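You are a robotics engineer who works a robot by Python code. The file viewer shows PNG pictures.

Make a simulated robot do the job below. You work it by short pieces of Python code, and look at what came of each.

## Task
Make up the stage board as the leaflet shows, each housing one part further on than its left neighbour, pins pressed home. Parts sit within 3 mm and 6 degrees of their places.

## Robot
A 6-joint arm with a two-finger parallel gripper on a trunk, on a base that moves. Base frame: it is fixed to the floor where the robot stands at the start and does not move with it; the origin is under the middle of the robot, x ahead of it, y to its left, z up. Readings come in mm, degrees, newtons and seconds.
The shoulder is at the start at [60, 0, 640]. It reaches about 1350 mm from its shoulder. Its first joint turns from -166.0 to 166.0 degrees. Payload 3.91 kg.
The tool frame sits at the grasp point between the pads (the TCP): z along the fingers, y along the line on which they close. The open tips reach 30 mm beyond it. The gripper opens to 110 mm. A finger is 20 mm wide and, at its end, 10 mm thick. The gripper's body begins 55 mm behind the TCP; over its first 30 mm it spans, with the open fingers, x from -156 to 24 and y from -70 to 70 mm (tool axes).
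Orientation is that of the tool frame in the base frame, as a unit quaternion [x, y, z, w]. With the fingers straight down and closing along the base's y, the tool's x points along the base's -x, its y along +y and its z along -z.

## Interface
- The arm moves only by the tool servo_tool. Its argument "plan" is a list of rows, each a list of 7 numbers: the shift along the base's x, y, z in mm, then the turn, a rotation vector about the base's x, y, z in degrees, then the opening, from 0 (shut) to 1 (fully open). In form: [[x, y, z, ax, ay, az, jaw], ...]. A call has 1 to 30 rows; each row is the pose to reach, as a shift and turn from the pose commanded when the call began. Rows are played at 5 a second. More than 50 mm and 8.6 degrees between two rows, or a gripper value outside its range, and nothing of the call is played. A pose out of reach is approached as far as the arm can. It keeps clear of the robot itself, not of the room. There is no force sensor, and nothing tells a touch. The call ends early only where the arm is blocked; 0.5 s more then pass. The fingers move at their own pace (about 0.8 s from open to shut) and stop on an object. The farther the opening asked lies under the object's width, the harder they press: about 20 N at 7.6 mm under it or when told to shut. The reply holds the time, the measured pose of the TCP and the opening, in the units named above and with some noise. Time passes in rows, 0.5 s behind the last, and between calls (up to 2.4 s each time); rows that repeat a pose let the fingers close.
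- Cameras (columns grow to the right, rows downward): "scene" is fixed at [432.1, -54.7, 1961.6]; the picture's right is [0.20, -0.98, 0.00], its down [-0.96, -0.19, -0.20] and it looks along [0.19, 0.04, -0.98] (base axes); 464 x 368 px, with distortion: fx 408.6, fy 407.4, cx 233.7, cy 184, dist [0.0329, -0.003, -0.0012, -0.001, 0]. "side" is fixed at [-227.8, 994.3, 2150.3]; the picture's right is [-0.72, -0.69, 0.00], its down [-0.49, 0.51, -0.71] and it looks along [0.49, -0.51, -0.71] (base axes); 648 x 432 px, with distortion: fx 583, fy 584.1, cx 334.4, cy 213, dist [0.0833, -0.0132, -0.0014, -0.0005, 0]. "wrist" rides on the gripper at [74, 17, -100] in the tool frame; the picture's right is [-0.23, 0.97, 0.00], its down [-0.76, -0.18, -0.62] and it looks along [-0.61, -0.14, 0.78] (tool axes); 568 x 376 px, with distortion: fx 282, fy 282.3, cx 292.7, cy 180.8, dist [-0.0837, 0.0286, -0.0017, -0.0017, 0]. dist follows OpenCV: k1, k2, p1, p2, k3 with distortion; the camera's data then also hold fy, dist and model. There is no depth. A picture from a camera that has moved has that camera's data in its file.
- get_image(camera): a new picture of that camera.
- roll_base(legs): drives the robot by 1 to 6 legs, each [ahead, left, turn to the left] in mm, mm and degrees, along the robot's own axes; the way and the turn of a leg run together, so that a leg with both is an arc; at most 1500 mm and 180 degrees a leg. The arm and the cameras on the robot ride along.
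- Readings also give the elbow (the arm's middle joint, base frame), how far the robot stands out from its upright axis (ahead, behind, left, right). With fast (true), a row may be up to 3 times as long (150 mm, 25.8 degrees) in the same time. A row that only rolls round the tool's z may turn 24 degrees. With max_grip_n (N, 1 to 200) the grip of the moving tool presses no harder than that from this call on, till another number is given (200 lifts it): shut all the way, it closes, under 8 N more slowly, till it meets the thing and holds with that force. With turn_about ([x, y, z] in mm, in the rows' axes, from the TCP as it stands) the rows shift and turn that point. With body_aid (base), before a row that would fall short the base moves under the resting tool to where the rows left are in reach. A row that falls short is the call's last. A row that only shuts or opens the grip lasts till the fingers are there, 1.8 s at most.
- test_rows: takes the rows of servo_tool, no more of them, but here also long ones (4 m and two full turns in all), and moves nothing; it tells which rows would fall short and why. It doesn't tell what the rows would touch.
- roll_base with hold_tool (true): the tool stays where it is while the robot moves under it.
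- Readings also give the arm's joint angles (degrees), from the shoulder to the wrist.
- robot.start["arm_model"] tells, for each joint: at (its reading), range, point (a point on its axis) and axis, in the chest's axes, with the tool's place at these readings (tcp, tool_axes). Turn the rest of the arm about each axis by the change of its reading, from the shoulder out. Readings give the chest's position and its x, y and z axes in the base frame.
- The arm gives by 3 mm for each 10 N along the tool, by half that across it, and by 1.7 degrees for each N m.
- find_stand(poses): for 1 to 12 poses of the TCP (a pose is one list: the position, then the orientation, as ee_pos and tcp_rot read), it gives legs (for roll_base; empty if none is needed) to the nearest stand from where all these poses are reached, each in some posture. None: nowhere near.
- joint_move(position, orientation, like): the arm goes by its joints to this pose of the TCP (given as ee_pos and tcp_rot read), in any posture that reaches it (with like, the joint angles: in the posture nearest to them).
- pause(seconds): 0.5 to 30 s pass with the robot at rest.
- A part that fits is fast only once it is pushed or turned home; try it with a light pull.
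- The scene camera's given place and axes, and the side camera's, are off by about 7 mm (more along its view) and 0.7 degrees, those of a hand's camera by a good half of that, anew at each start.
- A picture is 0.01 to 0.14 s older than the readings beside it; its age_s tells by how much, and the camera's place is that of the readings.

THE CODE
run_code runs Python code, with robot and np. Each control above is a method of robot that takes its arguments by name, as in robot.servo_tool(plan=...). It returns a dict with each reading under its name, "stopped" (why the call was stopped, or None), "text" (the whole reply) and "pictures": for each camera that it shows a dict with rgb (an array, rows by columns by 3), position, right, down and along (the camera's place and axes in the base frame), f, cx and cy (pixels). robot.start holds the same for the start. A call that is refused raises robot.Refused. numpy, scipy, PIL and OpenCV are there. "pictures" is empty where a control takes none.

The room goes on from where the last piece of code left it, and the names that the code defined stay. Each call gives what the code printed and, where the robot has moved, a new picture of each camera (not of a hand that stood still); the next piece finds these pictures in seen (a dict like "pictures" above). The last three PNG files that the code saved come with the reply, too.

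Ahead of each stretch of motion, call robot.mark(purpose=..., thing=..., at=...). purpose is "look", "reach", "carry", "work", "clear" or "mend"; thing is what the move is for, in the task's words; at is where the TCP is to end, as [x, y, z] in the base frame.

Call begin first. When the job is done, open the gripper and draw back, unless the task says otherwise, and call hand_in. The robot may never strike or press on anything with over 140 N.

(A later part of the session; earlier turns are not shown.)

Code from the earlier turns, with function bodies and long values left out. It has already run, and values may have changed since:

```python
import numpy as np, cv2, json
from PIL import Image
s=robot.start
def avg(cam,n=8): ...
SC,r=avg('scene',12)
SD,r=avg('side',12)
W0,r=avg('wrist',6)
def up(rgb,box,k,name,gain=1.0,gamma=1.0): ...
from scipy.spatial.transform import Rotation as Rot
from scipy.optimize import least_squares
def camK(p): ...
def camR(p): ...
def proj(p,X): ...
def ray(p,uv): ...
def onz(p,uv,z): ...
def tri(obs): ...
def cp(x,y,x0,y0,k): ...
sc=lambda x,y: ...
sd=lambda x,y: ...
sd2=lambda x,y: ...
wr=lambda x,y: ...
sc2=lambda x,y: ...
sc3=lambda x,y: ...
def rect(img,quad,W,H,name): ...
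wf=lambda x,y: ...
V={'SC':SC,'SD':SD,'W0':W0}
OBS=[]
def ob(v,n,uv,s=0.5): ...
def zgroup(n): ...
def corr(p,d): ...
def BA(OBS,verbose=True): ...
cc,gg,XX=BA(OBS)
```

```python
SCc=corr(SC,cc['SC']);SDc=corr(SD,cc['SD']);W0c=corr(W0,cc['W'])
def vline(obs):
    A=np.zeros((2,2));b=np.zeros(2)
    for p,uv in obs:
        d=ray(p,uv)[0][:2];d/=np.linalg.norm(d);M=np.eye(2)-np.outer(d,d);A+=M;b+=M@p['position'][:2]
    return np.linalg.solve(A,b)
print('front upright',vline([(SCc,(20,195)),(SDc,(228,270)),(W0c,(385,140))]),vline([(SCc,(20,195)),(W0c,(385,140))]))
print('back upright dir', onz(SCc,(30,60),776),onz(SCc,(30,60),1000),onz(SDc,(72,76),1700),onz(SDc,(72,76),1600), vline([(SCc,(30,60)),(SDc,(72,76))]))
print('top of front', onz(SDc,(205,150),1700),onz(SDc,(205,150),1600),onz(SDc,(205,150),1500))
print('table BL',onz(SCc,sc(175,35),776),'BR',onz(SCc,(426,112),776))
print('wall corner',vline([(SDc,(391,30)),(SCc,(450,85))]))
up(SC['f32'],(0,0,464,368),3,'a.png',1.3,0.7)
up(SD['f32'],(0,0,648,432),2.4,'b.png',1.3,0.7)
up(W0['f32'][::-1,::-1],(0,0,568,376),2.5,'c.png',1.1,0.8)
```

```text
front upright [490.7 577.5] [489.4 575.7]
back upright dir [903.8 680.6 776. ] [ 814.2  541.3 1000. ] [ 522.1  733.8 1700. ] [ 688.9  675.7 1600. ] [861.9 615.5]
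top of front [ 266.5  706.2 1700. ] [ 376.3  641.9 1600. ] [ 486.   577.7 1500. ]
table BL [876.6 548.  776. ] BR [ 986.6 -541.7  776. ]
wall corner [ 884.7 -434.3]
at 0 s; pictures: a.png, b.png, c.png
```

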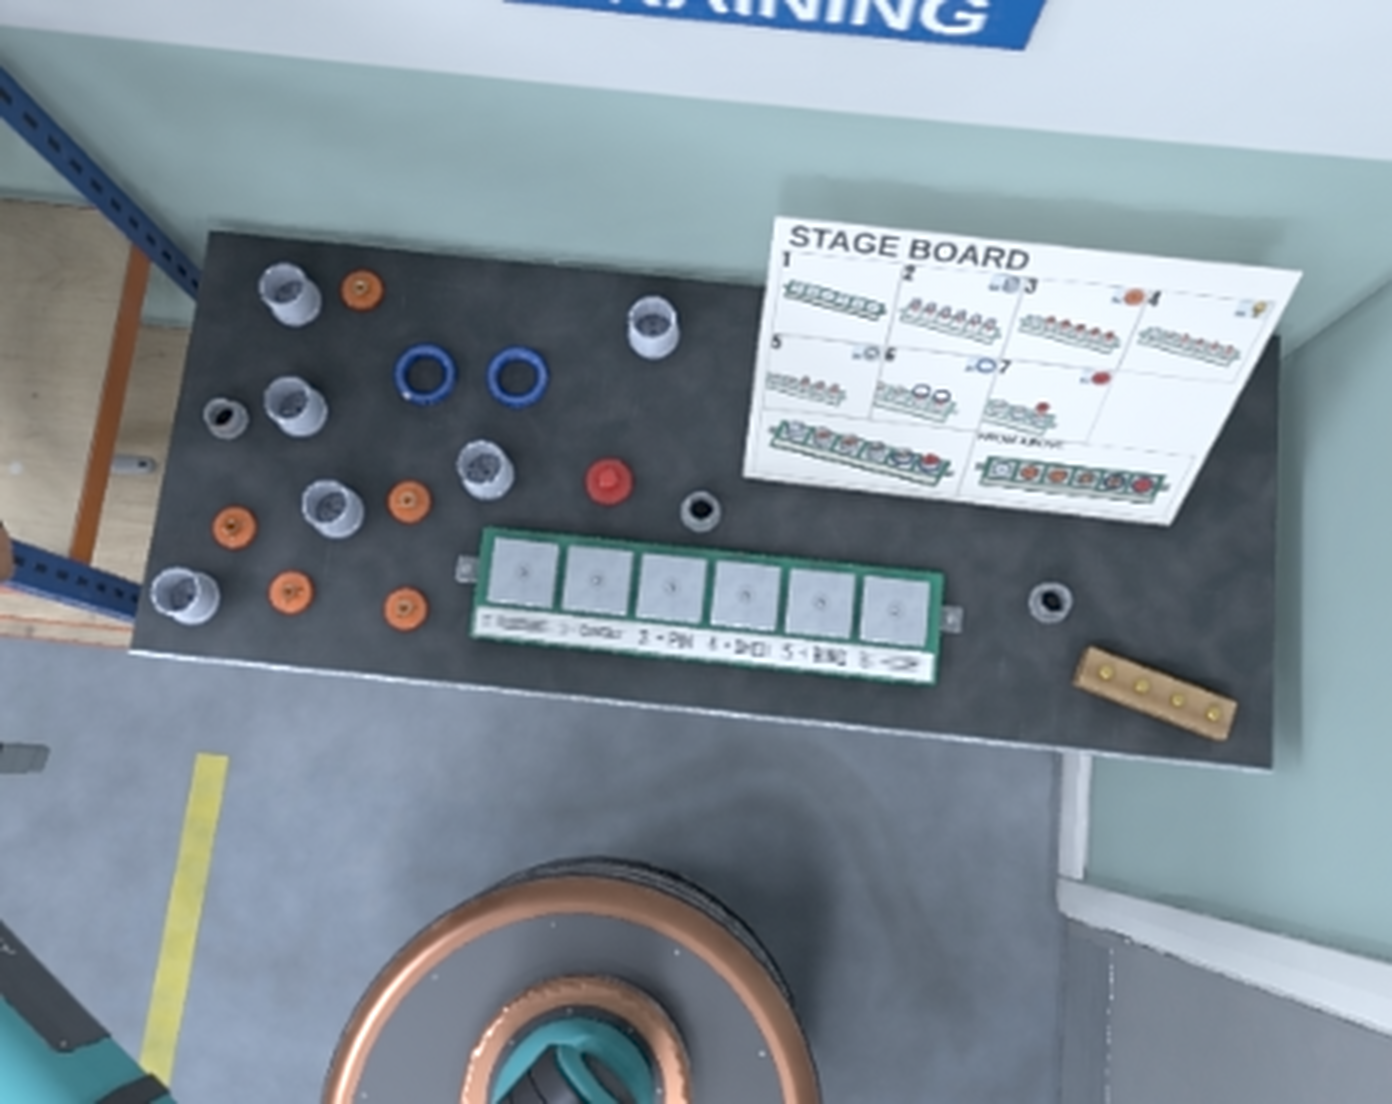

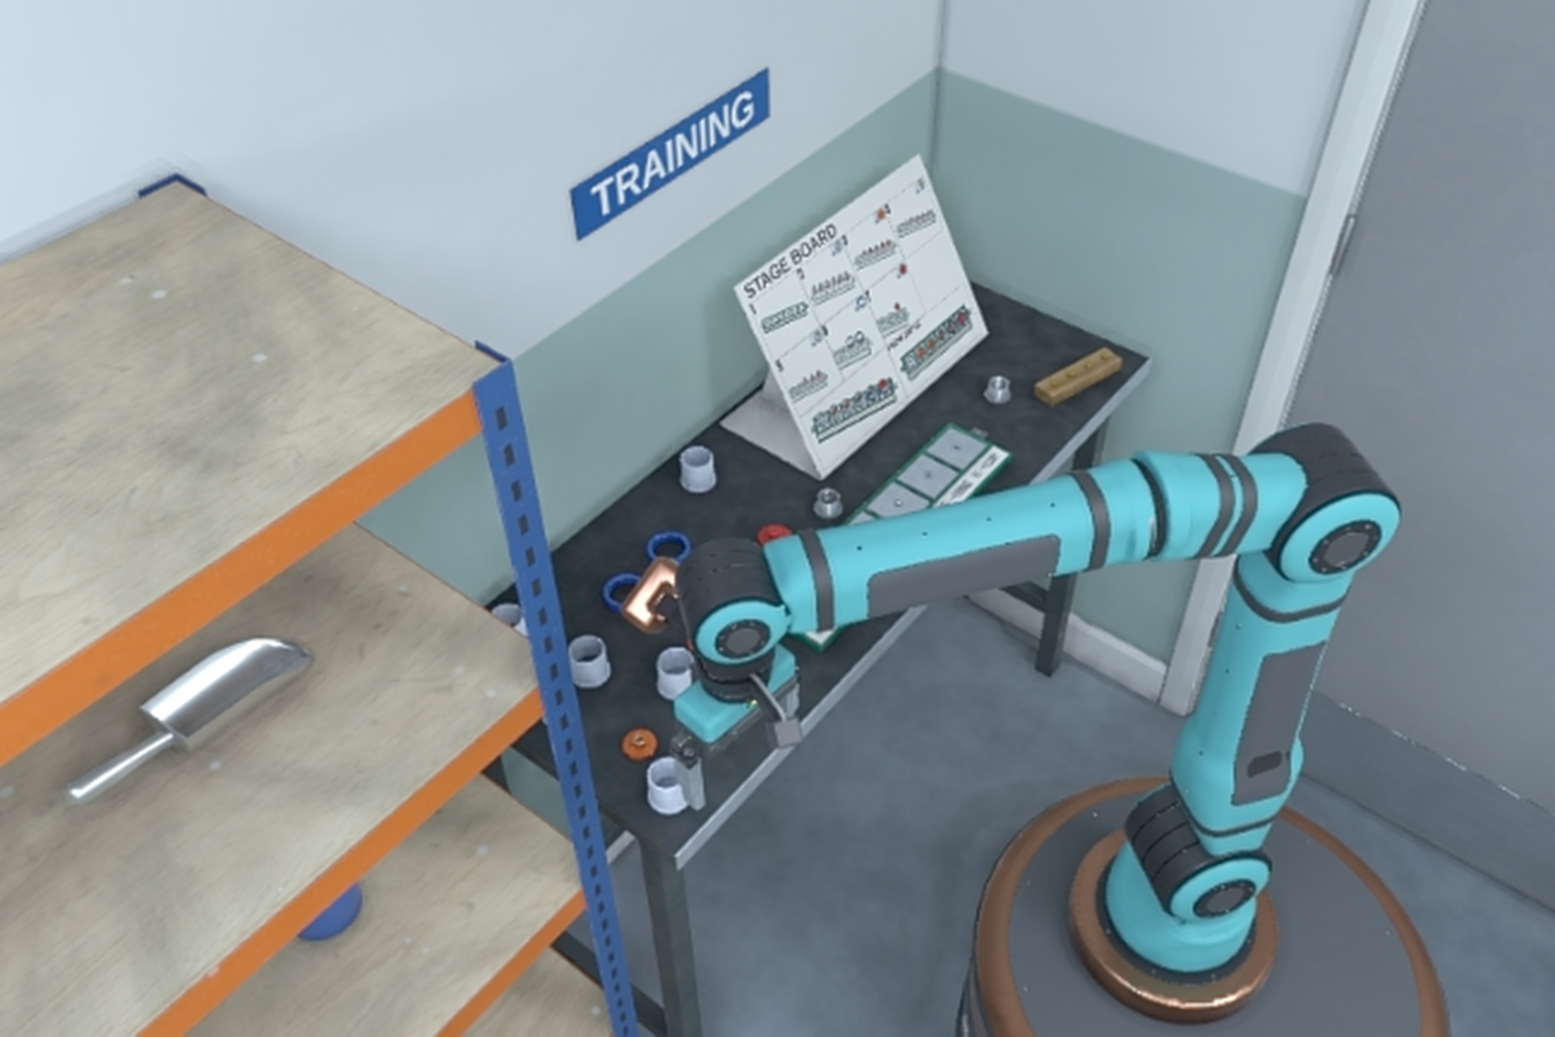

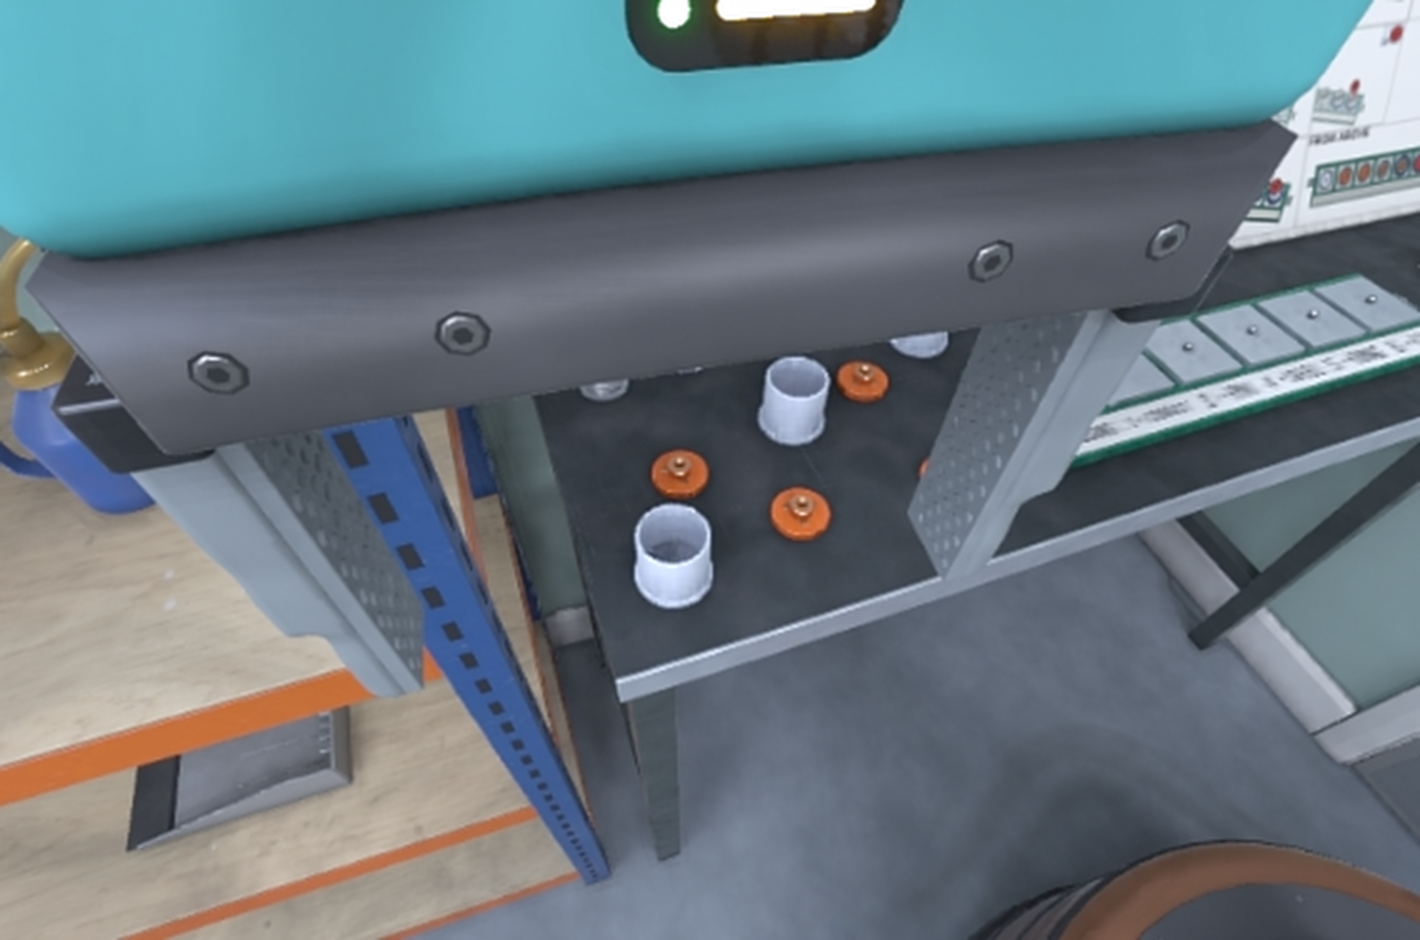

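```python
np.set_printoptions(precision=2,suppress=True,linewidth=160)
th=np.radians(5.9);U=np.array([np.cos(th),np.sin(th),0]);Vv=np.array([-np.sin(th),np.cos(th),0])
X,e=tri([(SCc,cp(1027,48,0,0,3)),(SDc,cp(769,112,0,0,2.4))]);print('sign',X,e,X@U,X@Vv)
for i in range(4):
    r=robot.get_image(camera='wrist');p=r['pictures']['wrist'];print(p['position'],np.round(p['along']*1000,1),p['age_s'],[k for k in r])
Rt=Rot.from_quat(s['tcp_rot']).as_matrix()
print('cam in tool',(W0['position']-s['ee_pos'])@Rt, np.round(camR(W0)@Rt,4).tolist())
pts=[np.array(s['ee_pos'])+Rt@[x,y,30] for y in(-55,55,-65,65) for x in(-10,10)]
uv=proj(W0,pts);print(uv)
def show(p,box,k,name,pts=None,gain=1.0,gamma=1.0,flip=False,circ=None):
    x0,y0,x1,y1=box
    a=p.get('f32',p['rgb'])[y0:y1,x0:x1].astype(np.float32)
    a=255*(np.clip(a*gain,0,255)/255)**gamma
    im=np.ascontiguousarray(np.clip(cv2.resize(a,None,fx=k,fy=k,interpolation=cv2.INTER_CUBIC),0,255).astype(np.uint8))
    if pts is not None:
        for u,v in pts:
            cv2.circle(im,(int(round((u-x0+.5)*k-.5)),int(round((v-y0+.5)*k-.5))),2,(255,0,255),-1)
    if flip: im=im[::-1,::-1]
    if name: Image.fromarray(im).save(name)
    return im
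show(W0,(150,120,230,200),12,'a.png',uv,1.3);show(W0,(380,80,460,160),12,'b.png',uv,1.3)
```

```text
sign [ 957.12 -174.81 1204.07] [0.6, 0.6] 934.0846621615729 -272.2723478947685
[ 276.9  498.5 1159.7] [ 607.6 -142.3 -781.5] 0.051 ['stopped', 'text', 'taken', 'pictures']
[ 276.9  498.5 1159.7] [ 607.6 -142.3 -781.5] 0.051 ['stopped', 'text', 'taken', 'pictures']
[ 276.9  498.5 1159.7] [ 607.6 -142.3 -781.5] 0.051 ['stopped', 'text', 'taken', 'pictures']
[ 276.9  498.5 1159.7] [ 607.6 -142.3 -781.5] 0.051 ['stopped', 'text', 'taken', 'pictures']
cam in tool [  72.94   18.25 -100.2 ] [[-0.2264, 0.974, -0.0002], [-0.7611, -0.177, -0.6239], [-0.6078, -0.1411, 0.7815]]
[[202.02 171.88]
 [186.64 142.91]
 [395.82 134.09]
 [395.36  98.74]
 [186.45 174.98]
 [170.1  146.6 ]
 [414.82 130.46]
 [415.98  94.62]]
at 0 s; pictures: a.png, b.png
```

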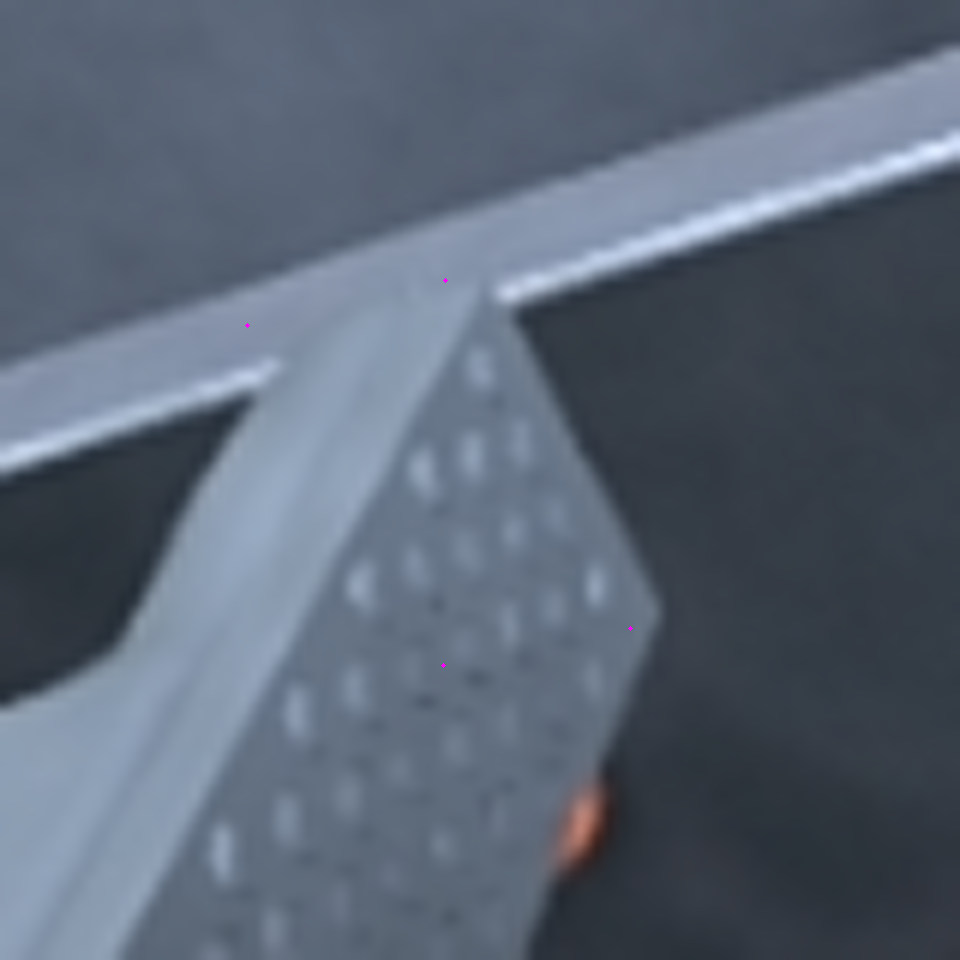

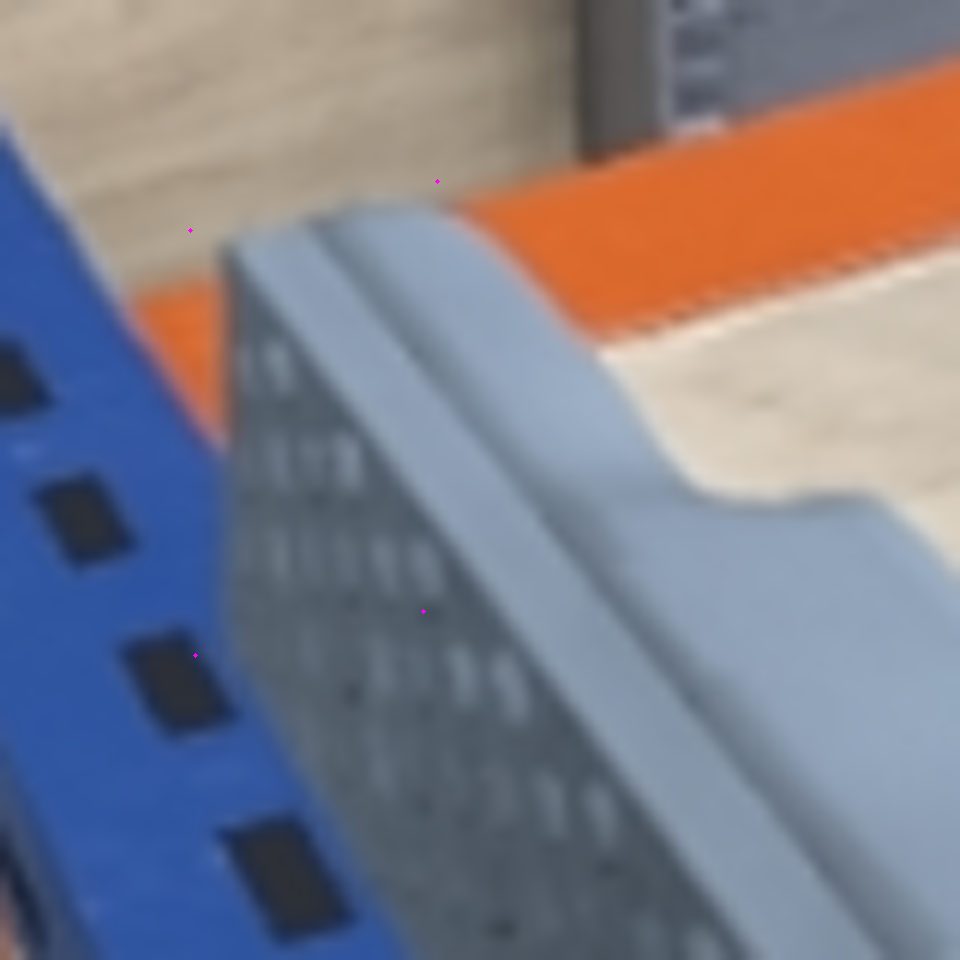

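```python
R0=np.diag([-1.,1,-1])
def ori(yaw,tilt=0,roll=0): return Rot.from_euler('z',yaw,degrees=True).as_matrix()@Rot.from_euler('y',tilt,degrees=True).as_matrix()@Rot.from_euler('x',roll,degrees=True).as_matrix()@R0
class St: pass
C=St();C.q=np.array([350.,480.,1060.,0,0,0]);C.jaw=110.   # commanded x,y,z,yaw,tilt,roll
LOG=[]
def path(wps,blend=25,vmax=42,amax=22,vend=None):
    """wps: list of (x,y,z,yaw,tilt,roll,jaw_mm); corner-rounded path, eased."""
    P=[np.r_[C.q,C.jaw]]+[np.array(w,float) for w in wps]
    L=lambda a,b:max(np.linalg.norm(b[:3]-a[:3]),np.linalg.norm(b[3:6]-a[3:6])*5.4,1e-6)
    D=[P[0]]
    for i in range(1,len(P)-1):
        a,b,c=P[i-1:i+2];r1=min(blend/L(a,b),.5);r2=min(blend/L(b,c),.5)
        p0=b+(a-b)*r1;p2=b+(c-b)*r2
        for t in np.linspace(0,1,9): D.append((1-t)**2*p0+2*t*(1-t)*b+t*t*p2)
    D.append(P[-1]);D=np.array(D)
    S=np.r_[0,np.cumsum([L(D[i],D[i+1]) for i in range(len(D)-1)])]
    ss=np.linspace(0,S[-1],400);ae=amax if vend is None else vend
    v=np.minimum(vmax,np.minimum(np.sqrt(2*amax*ss+4),np.sqrt(2*ae*(S[-1]-ss)+2)))
    T=np.r_[0,np.cumsum(np.diff(ss)/((v[1:]+v[:-1])/2))];n=max(1,int(np.ceil(T[-1])))
    sk=np.interp(np.linspace(0,T[-1],n+1)[1:],T,ss)
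    return [np.array([np.interp(x,S,D[:,j]) for j in range(7)]) for x in sk]
def torows(Q):
    Rc=ori(*C.q[3:])
    return [[*map(float,q[:3]-C.q[:3]),*map(float,np.degrees(Rot.from_matrix(ori(*q[3:6])@Rc.T).as_rotvec())),float(np.clip(q[6]/110,0,1))] for q in Q]
MOUNT=np.array([74,17,-100.]);RM=camR(W0)@R0
def tcp_from_cam(p):
    Rt=camR(p).T@RM; return p['position']-Rt@MOUNT,Rt
def play(Q,**kw):
    assert len(Q)<=30,len(Q)
    r=robot.servo_tool(plan=torows(Q),**kw)
    C.q=np.array(Q[-1][:6]);C.jaw=Q[-1][6];C.r=r
    p=r['pictures'].get('wrist') or robot.get_image(camera='wrist')['pictures']['wrist']
    t,Rt=tcp_from_cam(p);e=np.degrees(Rot.from_matrix(Rt@ori(*C.q[3:]).T).as_rotvec())
    LOG.append((C.q.copy(),np.array(r['ee_pos']),np.array(r['tcp_rot']),t,e,r['width']))
    print('t',r['time_s'],'n',len(Q),'cmd',C.q,'ee-cmd',np.array(r['ee_pos'])-C.q[:3],'cam-cmd',t-C.q[:3],'rot',e,'w',r['width'],'stop',r['stopped'])
    if r['stopped']: print(r['text'])
    return r
def go(*wps,blend=25,vmax=42,amax=22,vend=None,extra=[],**kw): return play(path(wps,blend,vmax,amax,vend)+list(extra),**kw)
def snap(name,n=4):
    p,_=avg('wrist',n);p['cmd']=C.q.copy();p['width']=C.r['width'];V[name]=p;return p
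YB=-84.1
robot.mark(purpose='reach',thing='housing',at=[614,342,820])
Q=path([(540,385,985,-48,0,0,95)])
print(robot.test_rows(plan=torows(Q))['text'])
r=play(Q);p=snap('W1');print(r['text'])
show(p,(0,0,568,376),2.6,'a.png',flip=True,gamma=.85);
```

```text
every row is in reach
t 3.5 n 8 cmd [540. 385. 985. -48.   0.   0.] ee-cmd [-2.4  0.7  0.9] cam-cmd [-1.77  0.11 -0.28] rot [-0.15  0.25  0.07] w 95.0 stop None
time_s: 3.5
ee_pos: [537.6, 385.7, 985.9]
tcp_rot: [0.408, 0.913, -0.001, 0.0]
width: 95.0
joint angles: [-39.0, 1.6, 0.0, 97.2, -0.1, 81.2, 87.0]
elbow: [108.6, 39.1, 1231.9]
joints allow a turn about the tool's z of: [80.0, -260.0]
robot x, y, heading: [0.7, 1.3, -0.1]
stands out: [645.0, 305.0, 478.0, 305.0]
chest position: [60.1, 1.5, 640.3]
chest axes: [[1.0, 0.0, -0.0027], [0.0, 1.0, -0.0014], [0.0027, 0.0014, 1.0]]
at 4 s; pictures: scene, wrist, side, a.png
```

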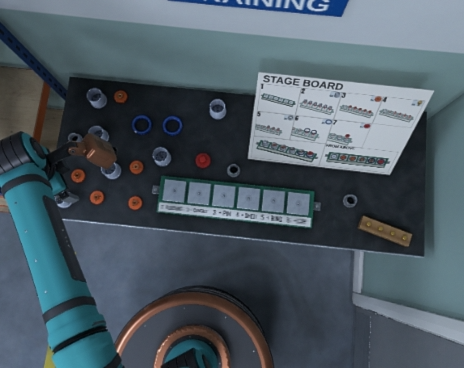

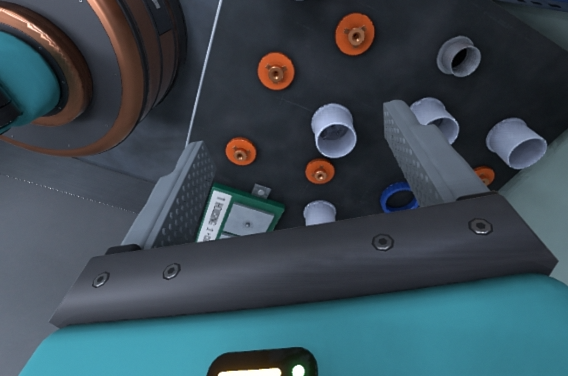

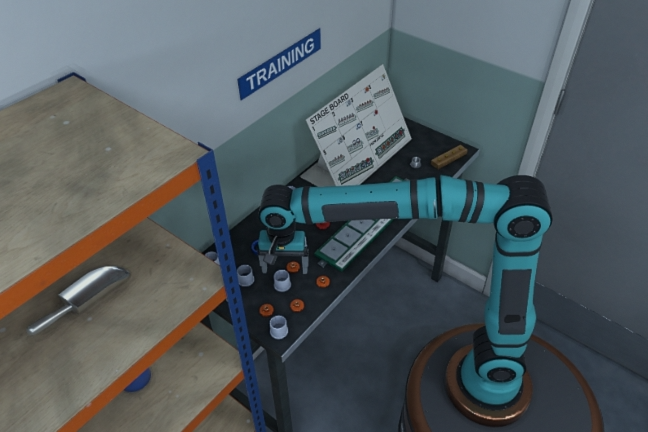

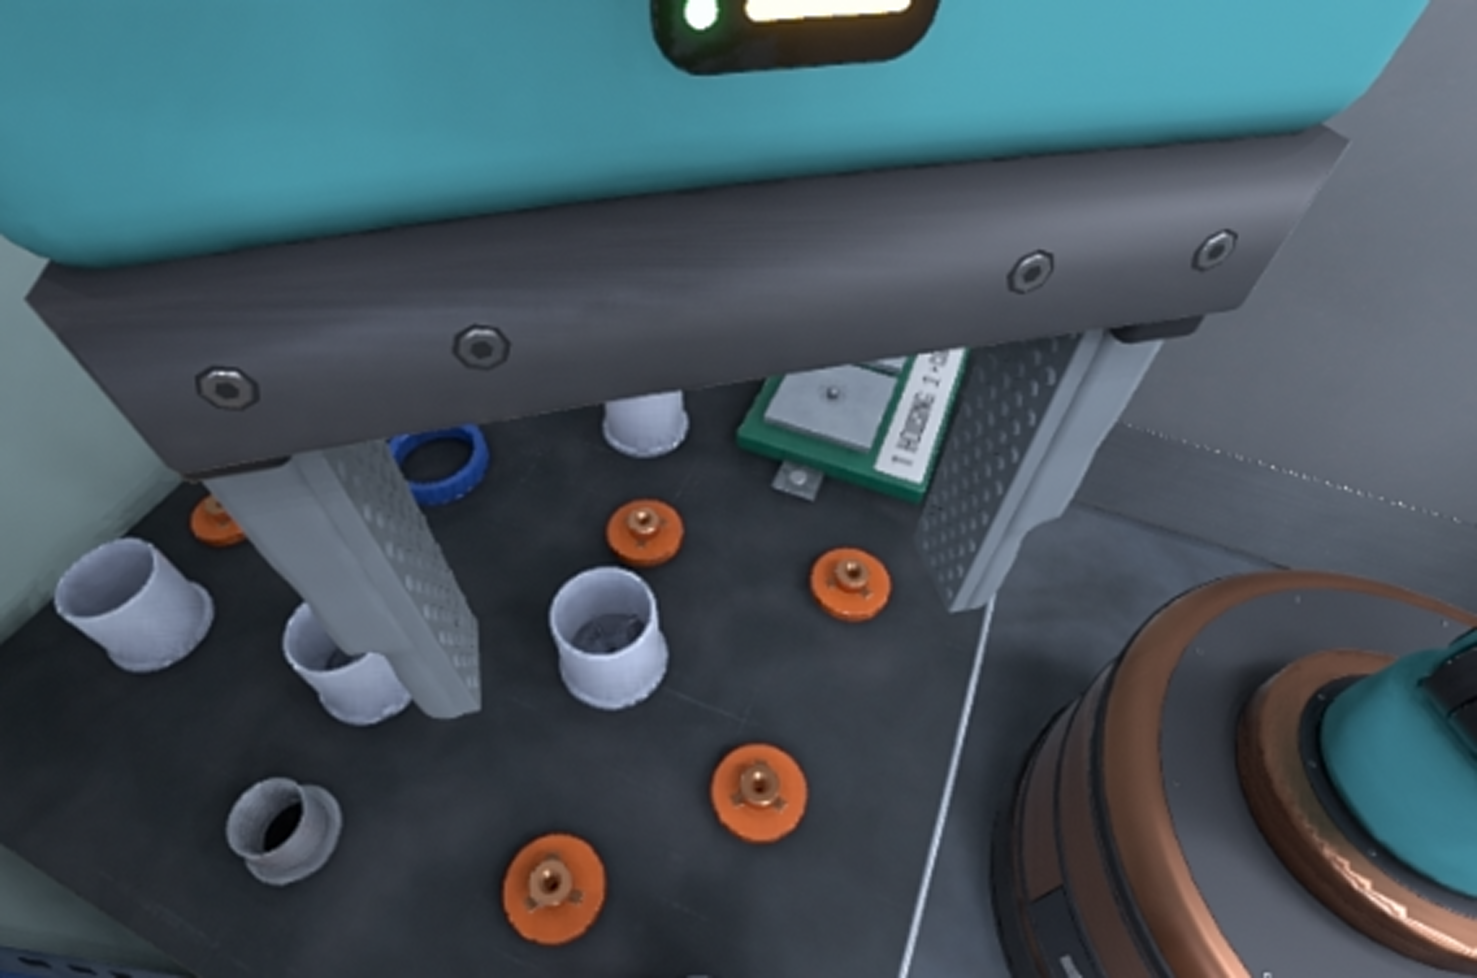

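```python
r=go((606,346,925,-80,0,0,78),(614,342,885,YB,0,0,72));p=snap('W2')
show(p,(0,0,568,376),2.6,'a.png',flip=True,gamma=.85);
show(p,(210,0,420,220),6,'b.png',flip=False,gamma=.85);
show(V['W1'],(210,0,500,240),5,'c.png',flip=False,gamma=.85);
```

```text
t 5.7 n 7 cmd [614.  342.  885.  -84.1   0.    0. ] ee-cmd [-3.  -0.6 -0.4] cam-cmd [-0.37  0.13 -0.59] rot [ 0.06 -0.07  0.08] w 72.1 stop None
at 6 s; pictures: scene, wrist, side, a.png, b.png, c.png
```

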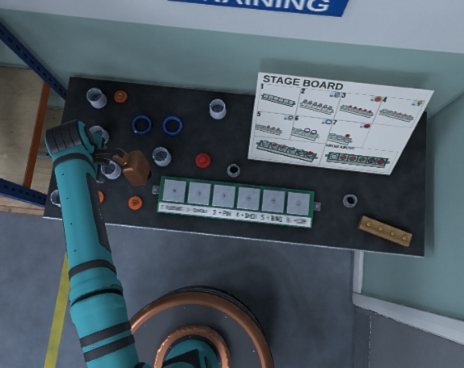

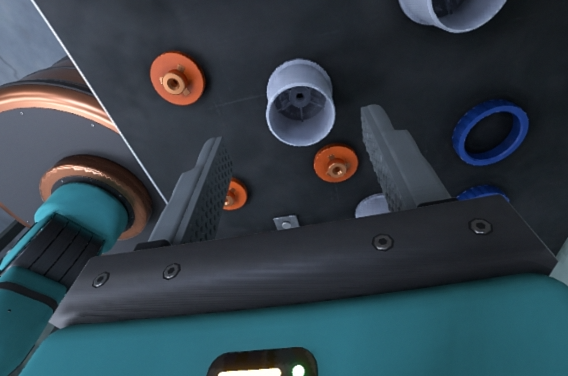

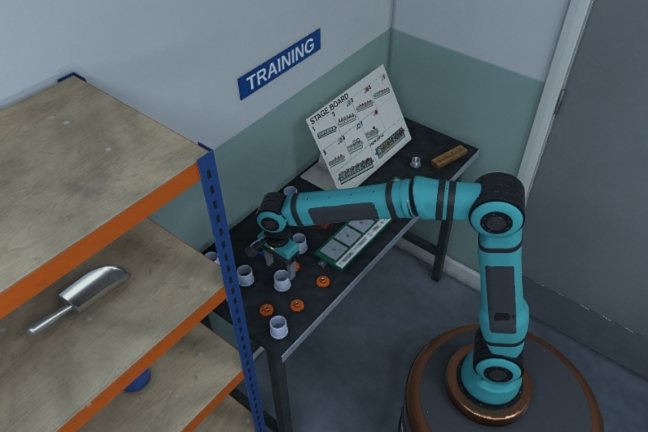

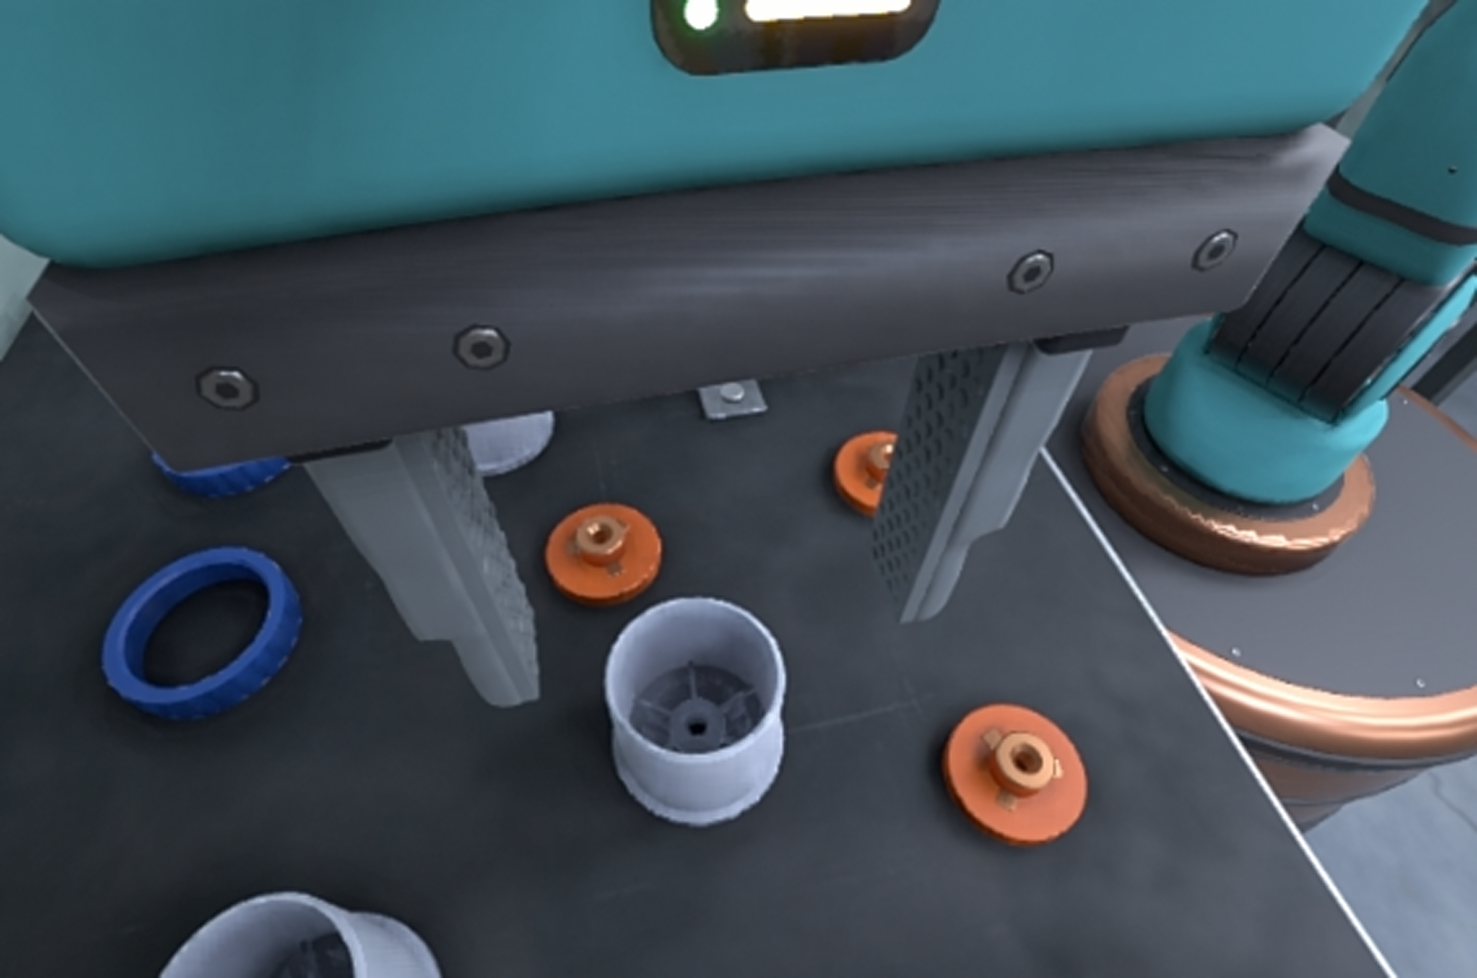

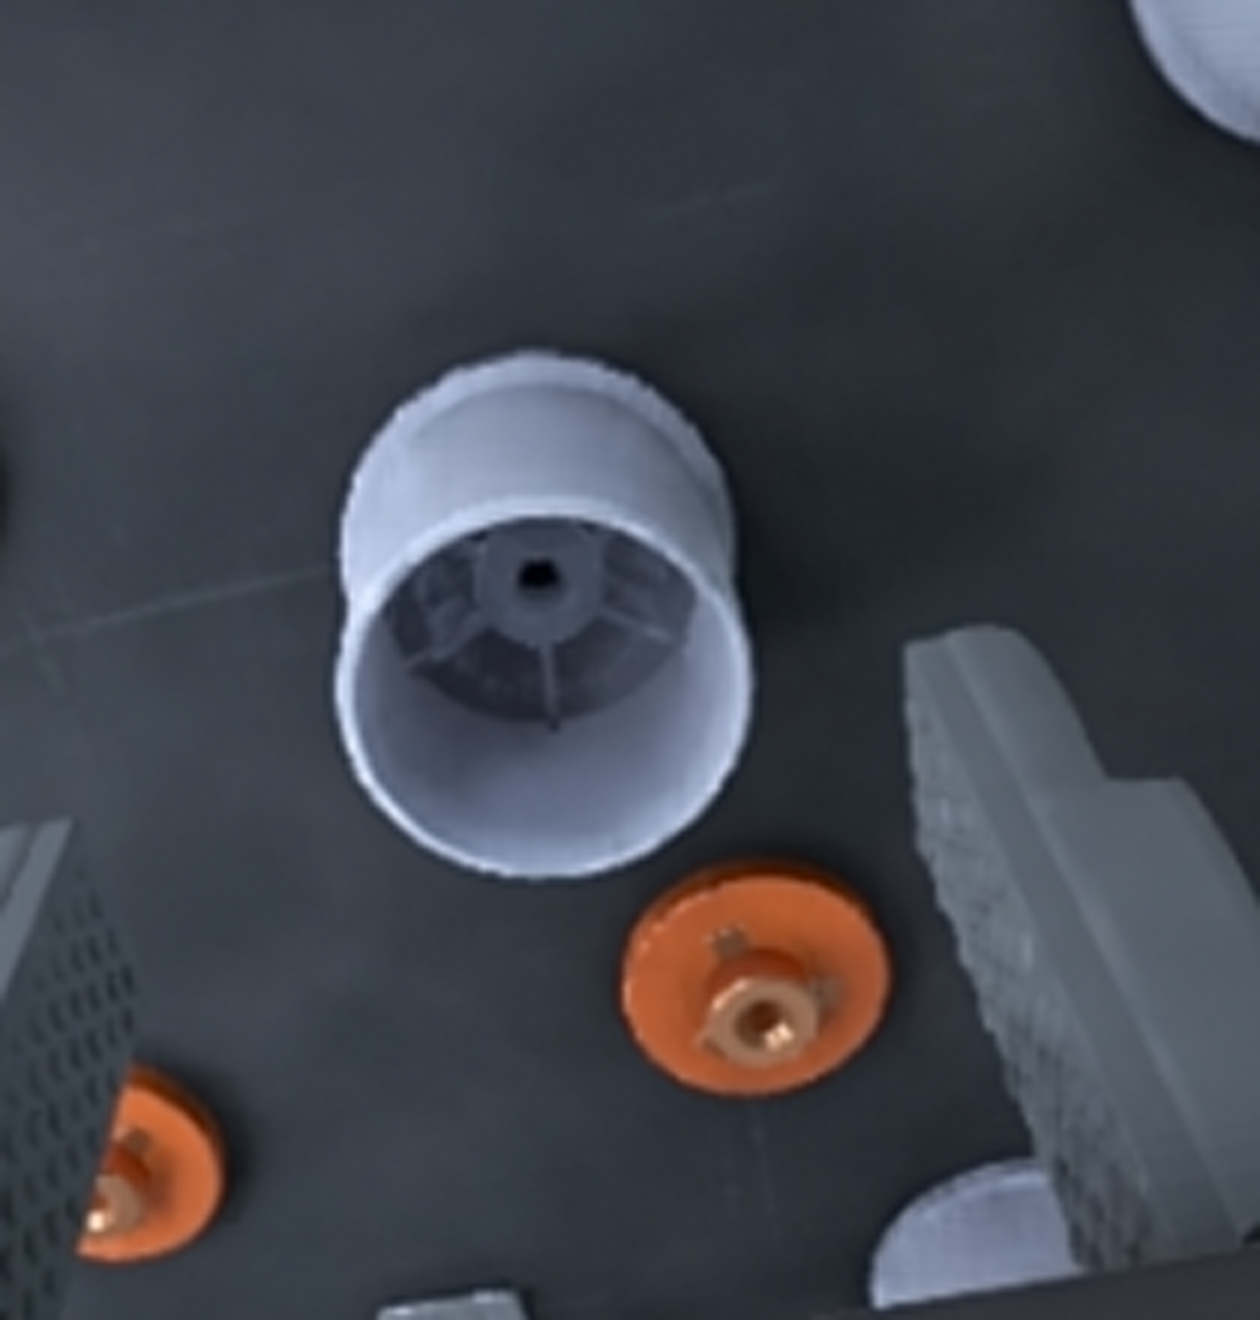

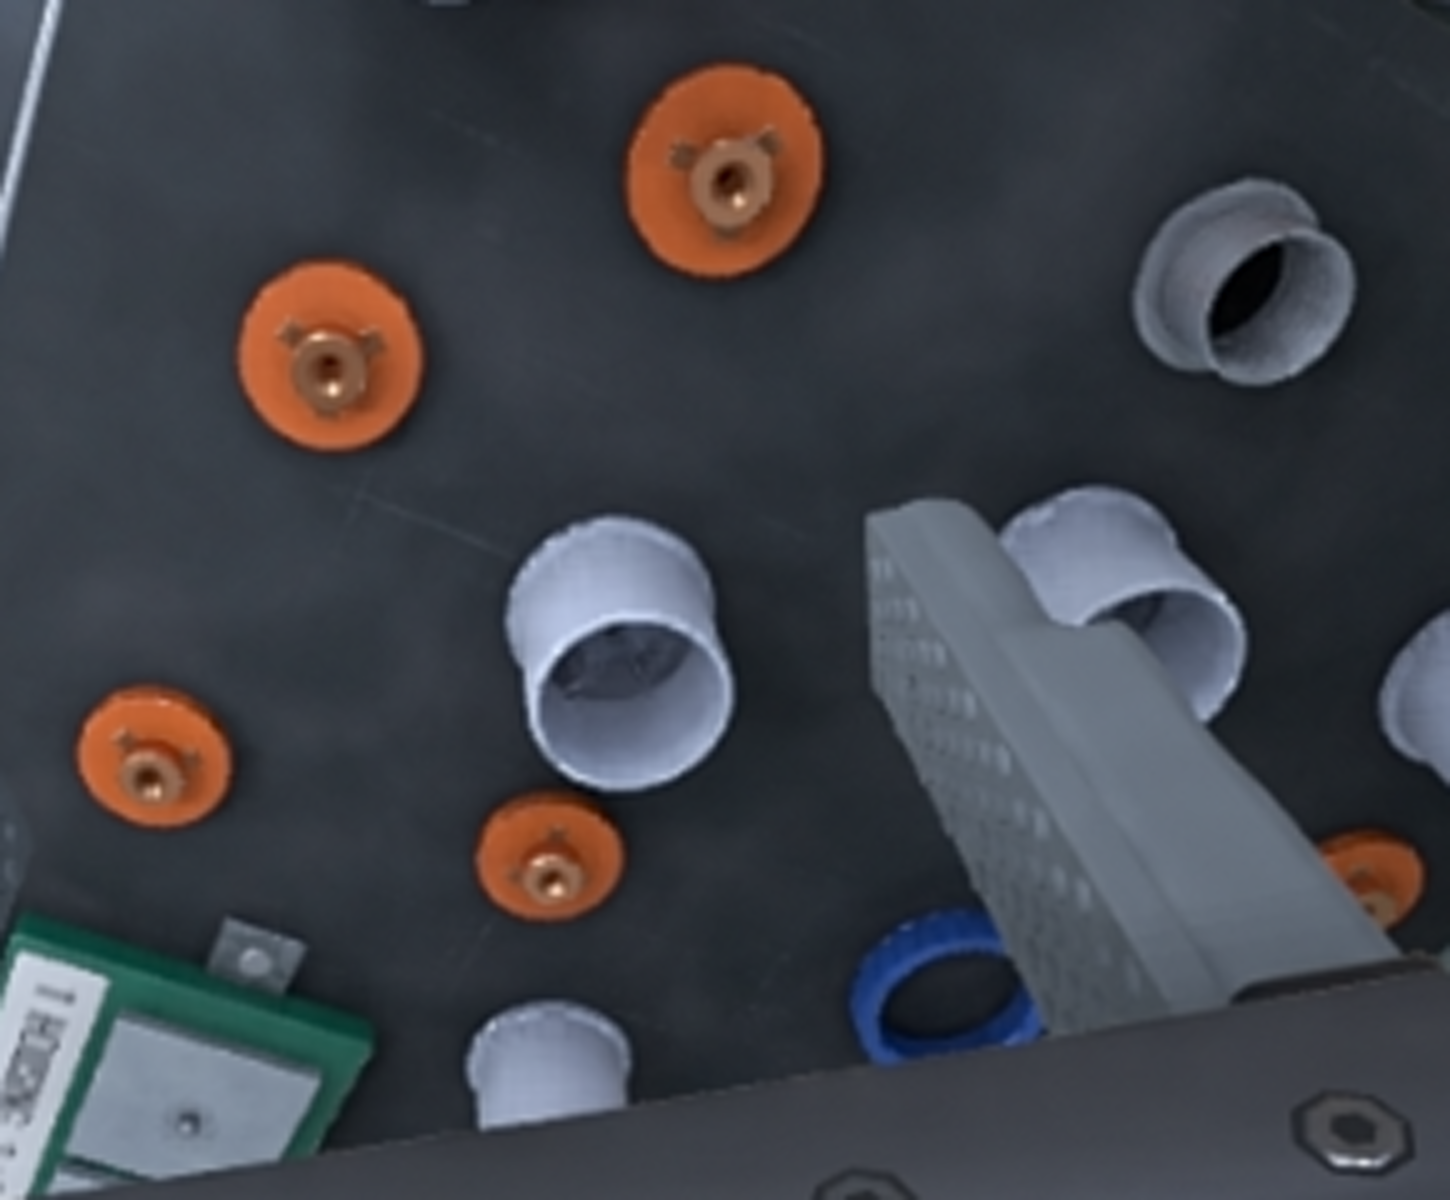

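```python
from scipy.ndimage import map_coordinates, gaussian_filter1d
W0['width']=109.9;W0['cmd']=np.array([350.,480,1060,0,0,0])
CW=cc['W'].copy()
def toolcam(d=None):
    p=dict(W0);p['position']=MOUNT.copy();p['right'],p['down'],p['along']=RM
    return corr(p,CW if d is None else d)
def gmask(w,pad=2):
    m=np.zeros((376,568),np.uint8);tc=toolcam()
    cv2.fillPoly(m,[np.int32([[0,376],[20,355],[48,315],[92,250],[497,188],[560,255],[568,290],[568,376]])],1)
    for sg in(-1,1):
        for (z0,z1,t0,t1) in[(14,30,10,9),(-55,14,22,17)]:
            pts=[[x,sg*y,z] for x in(-10,10) for z,t in((z0,t0),(z1,t1)) for y in(w/2,w/2+t)]
            cv2.fillConvexPoly(m,cv2.convexHull(np.int32(np.round(proj(tc,pts)))),1)
    return cv2.dilate(m,np.ones((2*pad+1,2*pad+1),np.uint8))>0
def chan(p,ch):
    a=p['f32']
    return {'g':a.mean(2),'r':a[...,0]-a[...,2]*.5,'b':a[...,2]-a[...,0]*.7,'R':a[...,0],'y':a[...,0]-a[...,2]}[ch]
def circ(X,r,ang): return np.array(X)+r*np.c_[np.cos(ang),np.sin(ang),0*ang]
def edges(p,pc,X,r,side,half,pol,ch='g',srch=3.,thr=6,n=40,mask=None):
    """side 0: arc facing the camera, 180: far arc; pol=-1: darker outward"""
    d=pc['position']-X;a0=np.arctan2(d[1],d[0])+np.radians(side)
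    ang=a0+np.radians(np.linspace(-half,half,n))
    uv=proj(pc,circ(X,r,ang));t=proj(pc,circ(X,r,ang+.01))-uv;nr=np.c_[t[:,1],-t[:,0]];nr/=np.linalg.norm(nr,axis=1)[:,None]
    nr*=np.sign(np.sum(nr*(proj(pc,circ(X,r*1.05,ang))-uv),1))[:,None]
    return edgesearch(p,uv,nr,pol,ch,srch,thr,mask)
def edgesearch(p,uv,nr,pol,ch,srch,thr,mask=None):
    im=chan(p,ch);H,W=im.shape;ss=np.arange(-srch-1,srch+1.01,.125);out=[]
    if mask is None: mask=gmask(p['width']) if 'width' in p else np.zeros(im.shape,bool)
    pts=uv[:,None,:]+ss[None,:,None]*nr[:,None,:]
    pr=map_coordinates(im,[pts[...,1],pts[...,0]],order=3,mode='nearest')
    g=gaussian_filter1d(pr,3,axis=1,order=1)*8*pol
    for i in range(len(uv)):
        j=8+np.argmax(g[i,8:-8]);q=pts[i,j]
        if not(3<q[0]<W-4 and 3<q[1]<H-4) or mask[int(round(q[1])),int(round(q[0]))] or g[i,j]<thr or j in(8,len(ss)-9): continue
        out.append(q)
    return np.array(out).reshape(-1,2)
def cres(pc,E,X,r):
    d=ray(pc,E);Y=pc['position']+d*((X[2]-pc['position'][2])/d[:,2])[:,None]
    ang=np.arctan2(Y[:,1]-X[1],Y[:,0]-X[0]);uv=proj(pc,circ(X,r,ang));t=proj(pc,circ(X,r,ang+.01))-proj(pc,circ(X,r,ang-.01))
    nr=np.c_[t[:,1],-t[:,0]];nr/=np.linalg.norm(nr,axis=1)[:,None]
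    nr*=np.sign(np.sum(nr*(proj(pc,circ(X,r*1.05,ang))-uv),1))[:,None]
    return np.sum((E-uv)*nr,1)
w1=lambda x,y:cp(x,y,210,0,5);w2=lambda x,y:cp(x,y,210,0,6);wa=lambda x,y:(567-cp(x,y,0,0,2.6)[0],375-cp(x,y,0,0,2.6)[1])
for n,a in [('Ca',(731,184)),('Cb',(330,371)),('Cc',(552,880)),('Cd',(151,778)),('Hb',(631,703)),('Sa',(1280,305)),('stud1',(188,1122)),('scr',(253,961))]: ob('W1',n,w1(*a),.5)
ob('W1','He',wa(108,582),.7)
for n,a in [('Cc',(764,1020)),('Hb',(544,686))]: ob('W2',n,w2(*a),.5)
ob('W2','Cb',wa(1025,759),.5);ob('W2','scr',wa(734,391),.6);ob('SC','scr',sc(603,598),.6)
cc,gg,XX=BA(OBS)
```

```text
{'SC': [6.34, 5.13, -4.29, -0.57, 0.27, -0.03], 'SD': [-3.03, 0.75, -5.85, -0.4, -0.06, 0.13], 'W': [0.08, 0.61, 1.53, 0.36, 0.0, 0.15]}
{'C': np.float64(787.4), 'H': np.float64(816.1), 'P': np.float64(790.2), 'R': np.float64(785.1), 'S': np.float64(796.8), 'stud': np.float64(791.3), 'table': np.float64(760.3)}
rms 0.543517736450276
Ca [582.19 431.11 787.34]
Cb [530.85 360.55 787.42]
Cc [642.42 270.15 787.36]
Cd [536.6  248.57 787.35]
Ce [847.54 370.26 787.37]
Ha [508.19 453.06 816.11]
Hb [617.93 338.01 816.06]
Hc [685.12 201.68 816.09]
Hd [710.39 398.1  816.11]
He [821.95 434.44 816.06]
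Hf [862.99  69.61 816.1 ]
K [700.71  82.14 790.09]
Pa [ 609.18 -425.01  790.24]
Pb [ 603.36 -460.08  790.25]
Pc [ 597.39 -495.08  790.25]
Pd [ 591.2  -529.29  790.24]
Ra [771.7  285.34 785.06]
Rb [788.22 193.83 785.06]
Sa [688.63 468.75 796.74]
Sb [689.28 -13.68 796.77]
Sc [ 666.89 -363.4   796.76]
lBL [734.94 -47.77 775.  ]
lBR [ 771.04 -473.4   769.22]
lTL [ 884.81  -34.63 1036.79]
lTR [ 923.72 -459.89 1031.81]
scr [586.87 199.06 779.11]
stud1 [592.86 141.86 791.32]
stud2 [600.64  70.6  791.31]
stud3 [607.83  -1.29 791.34]
stud4 [614.57 -73.38 791.3 ]
stud5 [ 621.75 -145.18  791.3 ]
stud6 [ 628.78 -217.65  791.27]
tcL [440.77 502.33 760.3 ]
tcR [ 554.24 -603.17  760.32]
at 6 s; pictures: none, as the robot has not moved
```

```python
CW=cc['W'].copy()
def cam(v): return corr(V[v],CW if v[0]=='W' else cc[v[:2]])
pc=cam('W2')
print('rim',onz(pc,w2(336,686),816),onz(pc,w2(752,686),816),'in',onz(pc,w2(354,686),816),onz(pc,w2(736,686),816))
for z in(760,765,770):print(z,'flange',onz(pc,w2(339,545),z),onz(pc,w2(736,545),z),onz(pc,w2(538,352),z),'hole',onz(pc,w2(538,573),z+15))
for z in(770,775,780):print(z,'disc',onz(pc,w2(621,985),z),onz(pc,w2(890,980),z),onz(pc,w2(752,1095),z),onz(pc,w2(760,872),z),'bot',onz(pc,w2(760,857),z-5))
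print('boss',onz(pc,w2(711,1020),787),onz(pc,w2(817,1020),787))
# fingertip corners (near pad corner)
im1=show(V['W2'],(200,120,250,180),12,None,proj(toolcam(),[[x,-36.05,30] for x in(-10,10)]),gain=1.6)
im2=show(V['W2'],(345,90,395,150),12,None,proj(toolcam(),[[x,36.05,30] for x in(-10,10)]),gain=1.6)
Image.fromarray(np.hstack([im1,im2])).save('a.png')
im1=show(V['W1'],(180,125,230,185),12,None,proj(toolcam(),[[x,-47.5,30] for x in(-10,10)]),gain=1.6)
im2=show(V['W1'],(365,90,415,150),12,None,proj(toolcam(),[[x,47.5,30] for x in(-10,10)]),gain=1.6)
Image.fromarray(np.hstack([im1,im2])).save('b.png')
```

```text
rim [596.03 341.27 816.  ] [640.1  335.62 816.  ] in [597.94 341.02 816.  ] [638.4  335.83 816.  ]
760 flange [591.35 336.53 760.  ] [644.65 329.74 760.  ] [620.93 358.09 760.  ] hole [617.9  334.97 775.  ]
765 flange [592.05 338.31 765.  ] [644.16 331.67 765.  ] [620.97 359.39 765.  ] hole [618.01 336.92 780.  ]
770 flange [592.75 340.08 770.  ] [643.66 333.59 770.  ] [621.01 360.68 770.  ] hole [618.13 338.86 785.  ]
770 disc [622.97 266.56 770.  ] [664.24 262.16 770.  ] [642.23 242.29 770.  ] [644.92 283.99 770.  ] bot [645.53 283.5  765.  ]
775 disc [622.96 270.05 775.  ] [663.27 265.76 775.  ] [641.77 246.36 775.  ] [644.4  287.08 775.  ] bot [645.01 286.53 770.  ]
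780 disc [622.95 273.55 780.  ] [662.29 269.36 780.  ] [641.31 250.42 780.  ] [643.87 290.16 780.  ] bot [644.48 289.55 775.  ]
boss [635.28 270.69 787.  ] [650.49 268.71 787.  ]
at 6 s; pictures: a.png, b.png
```

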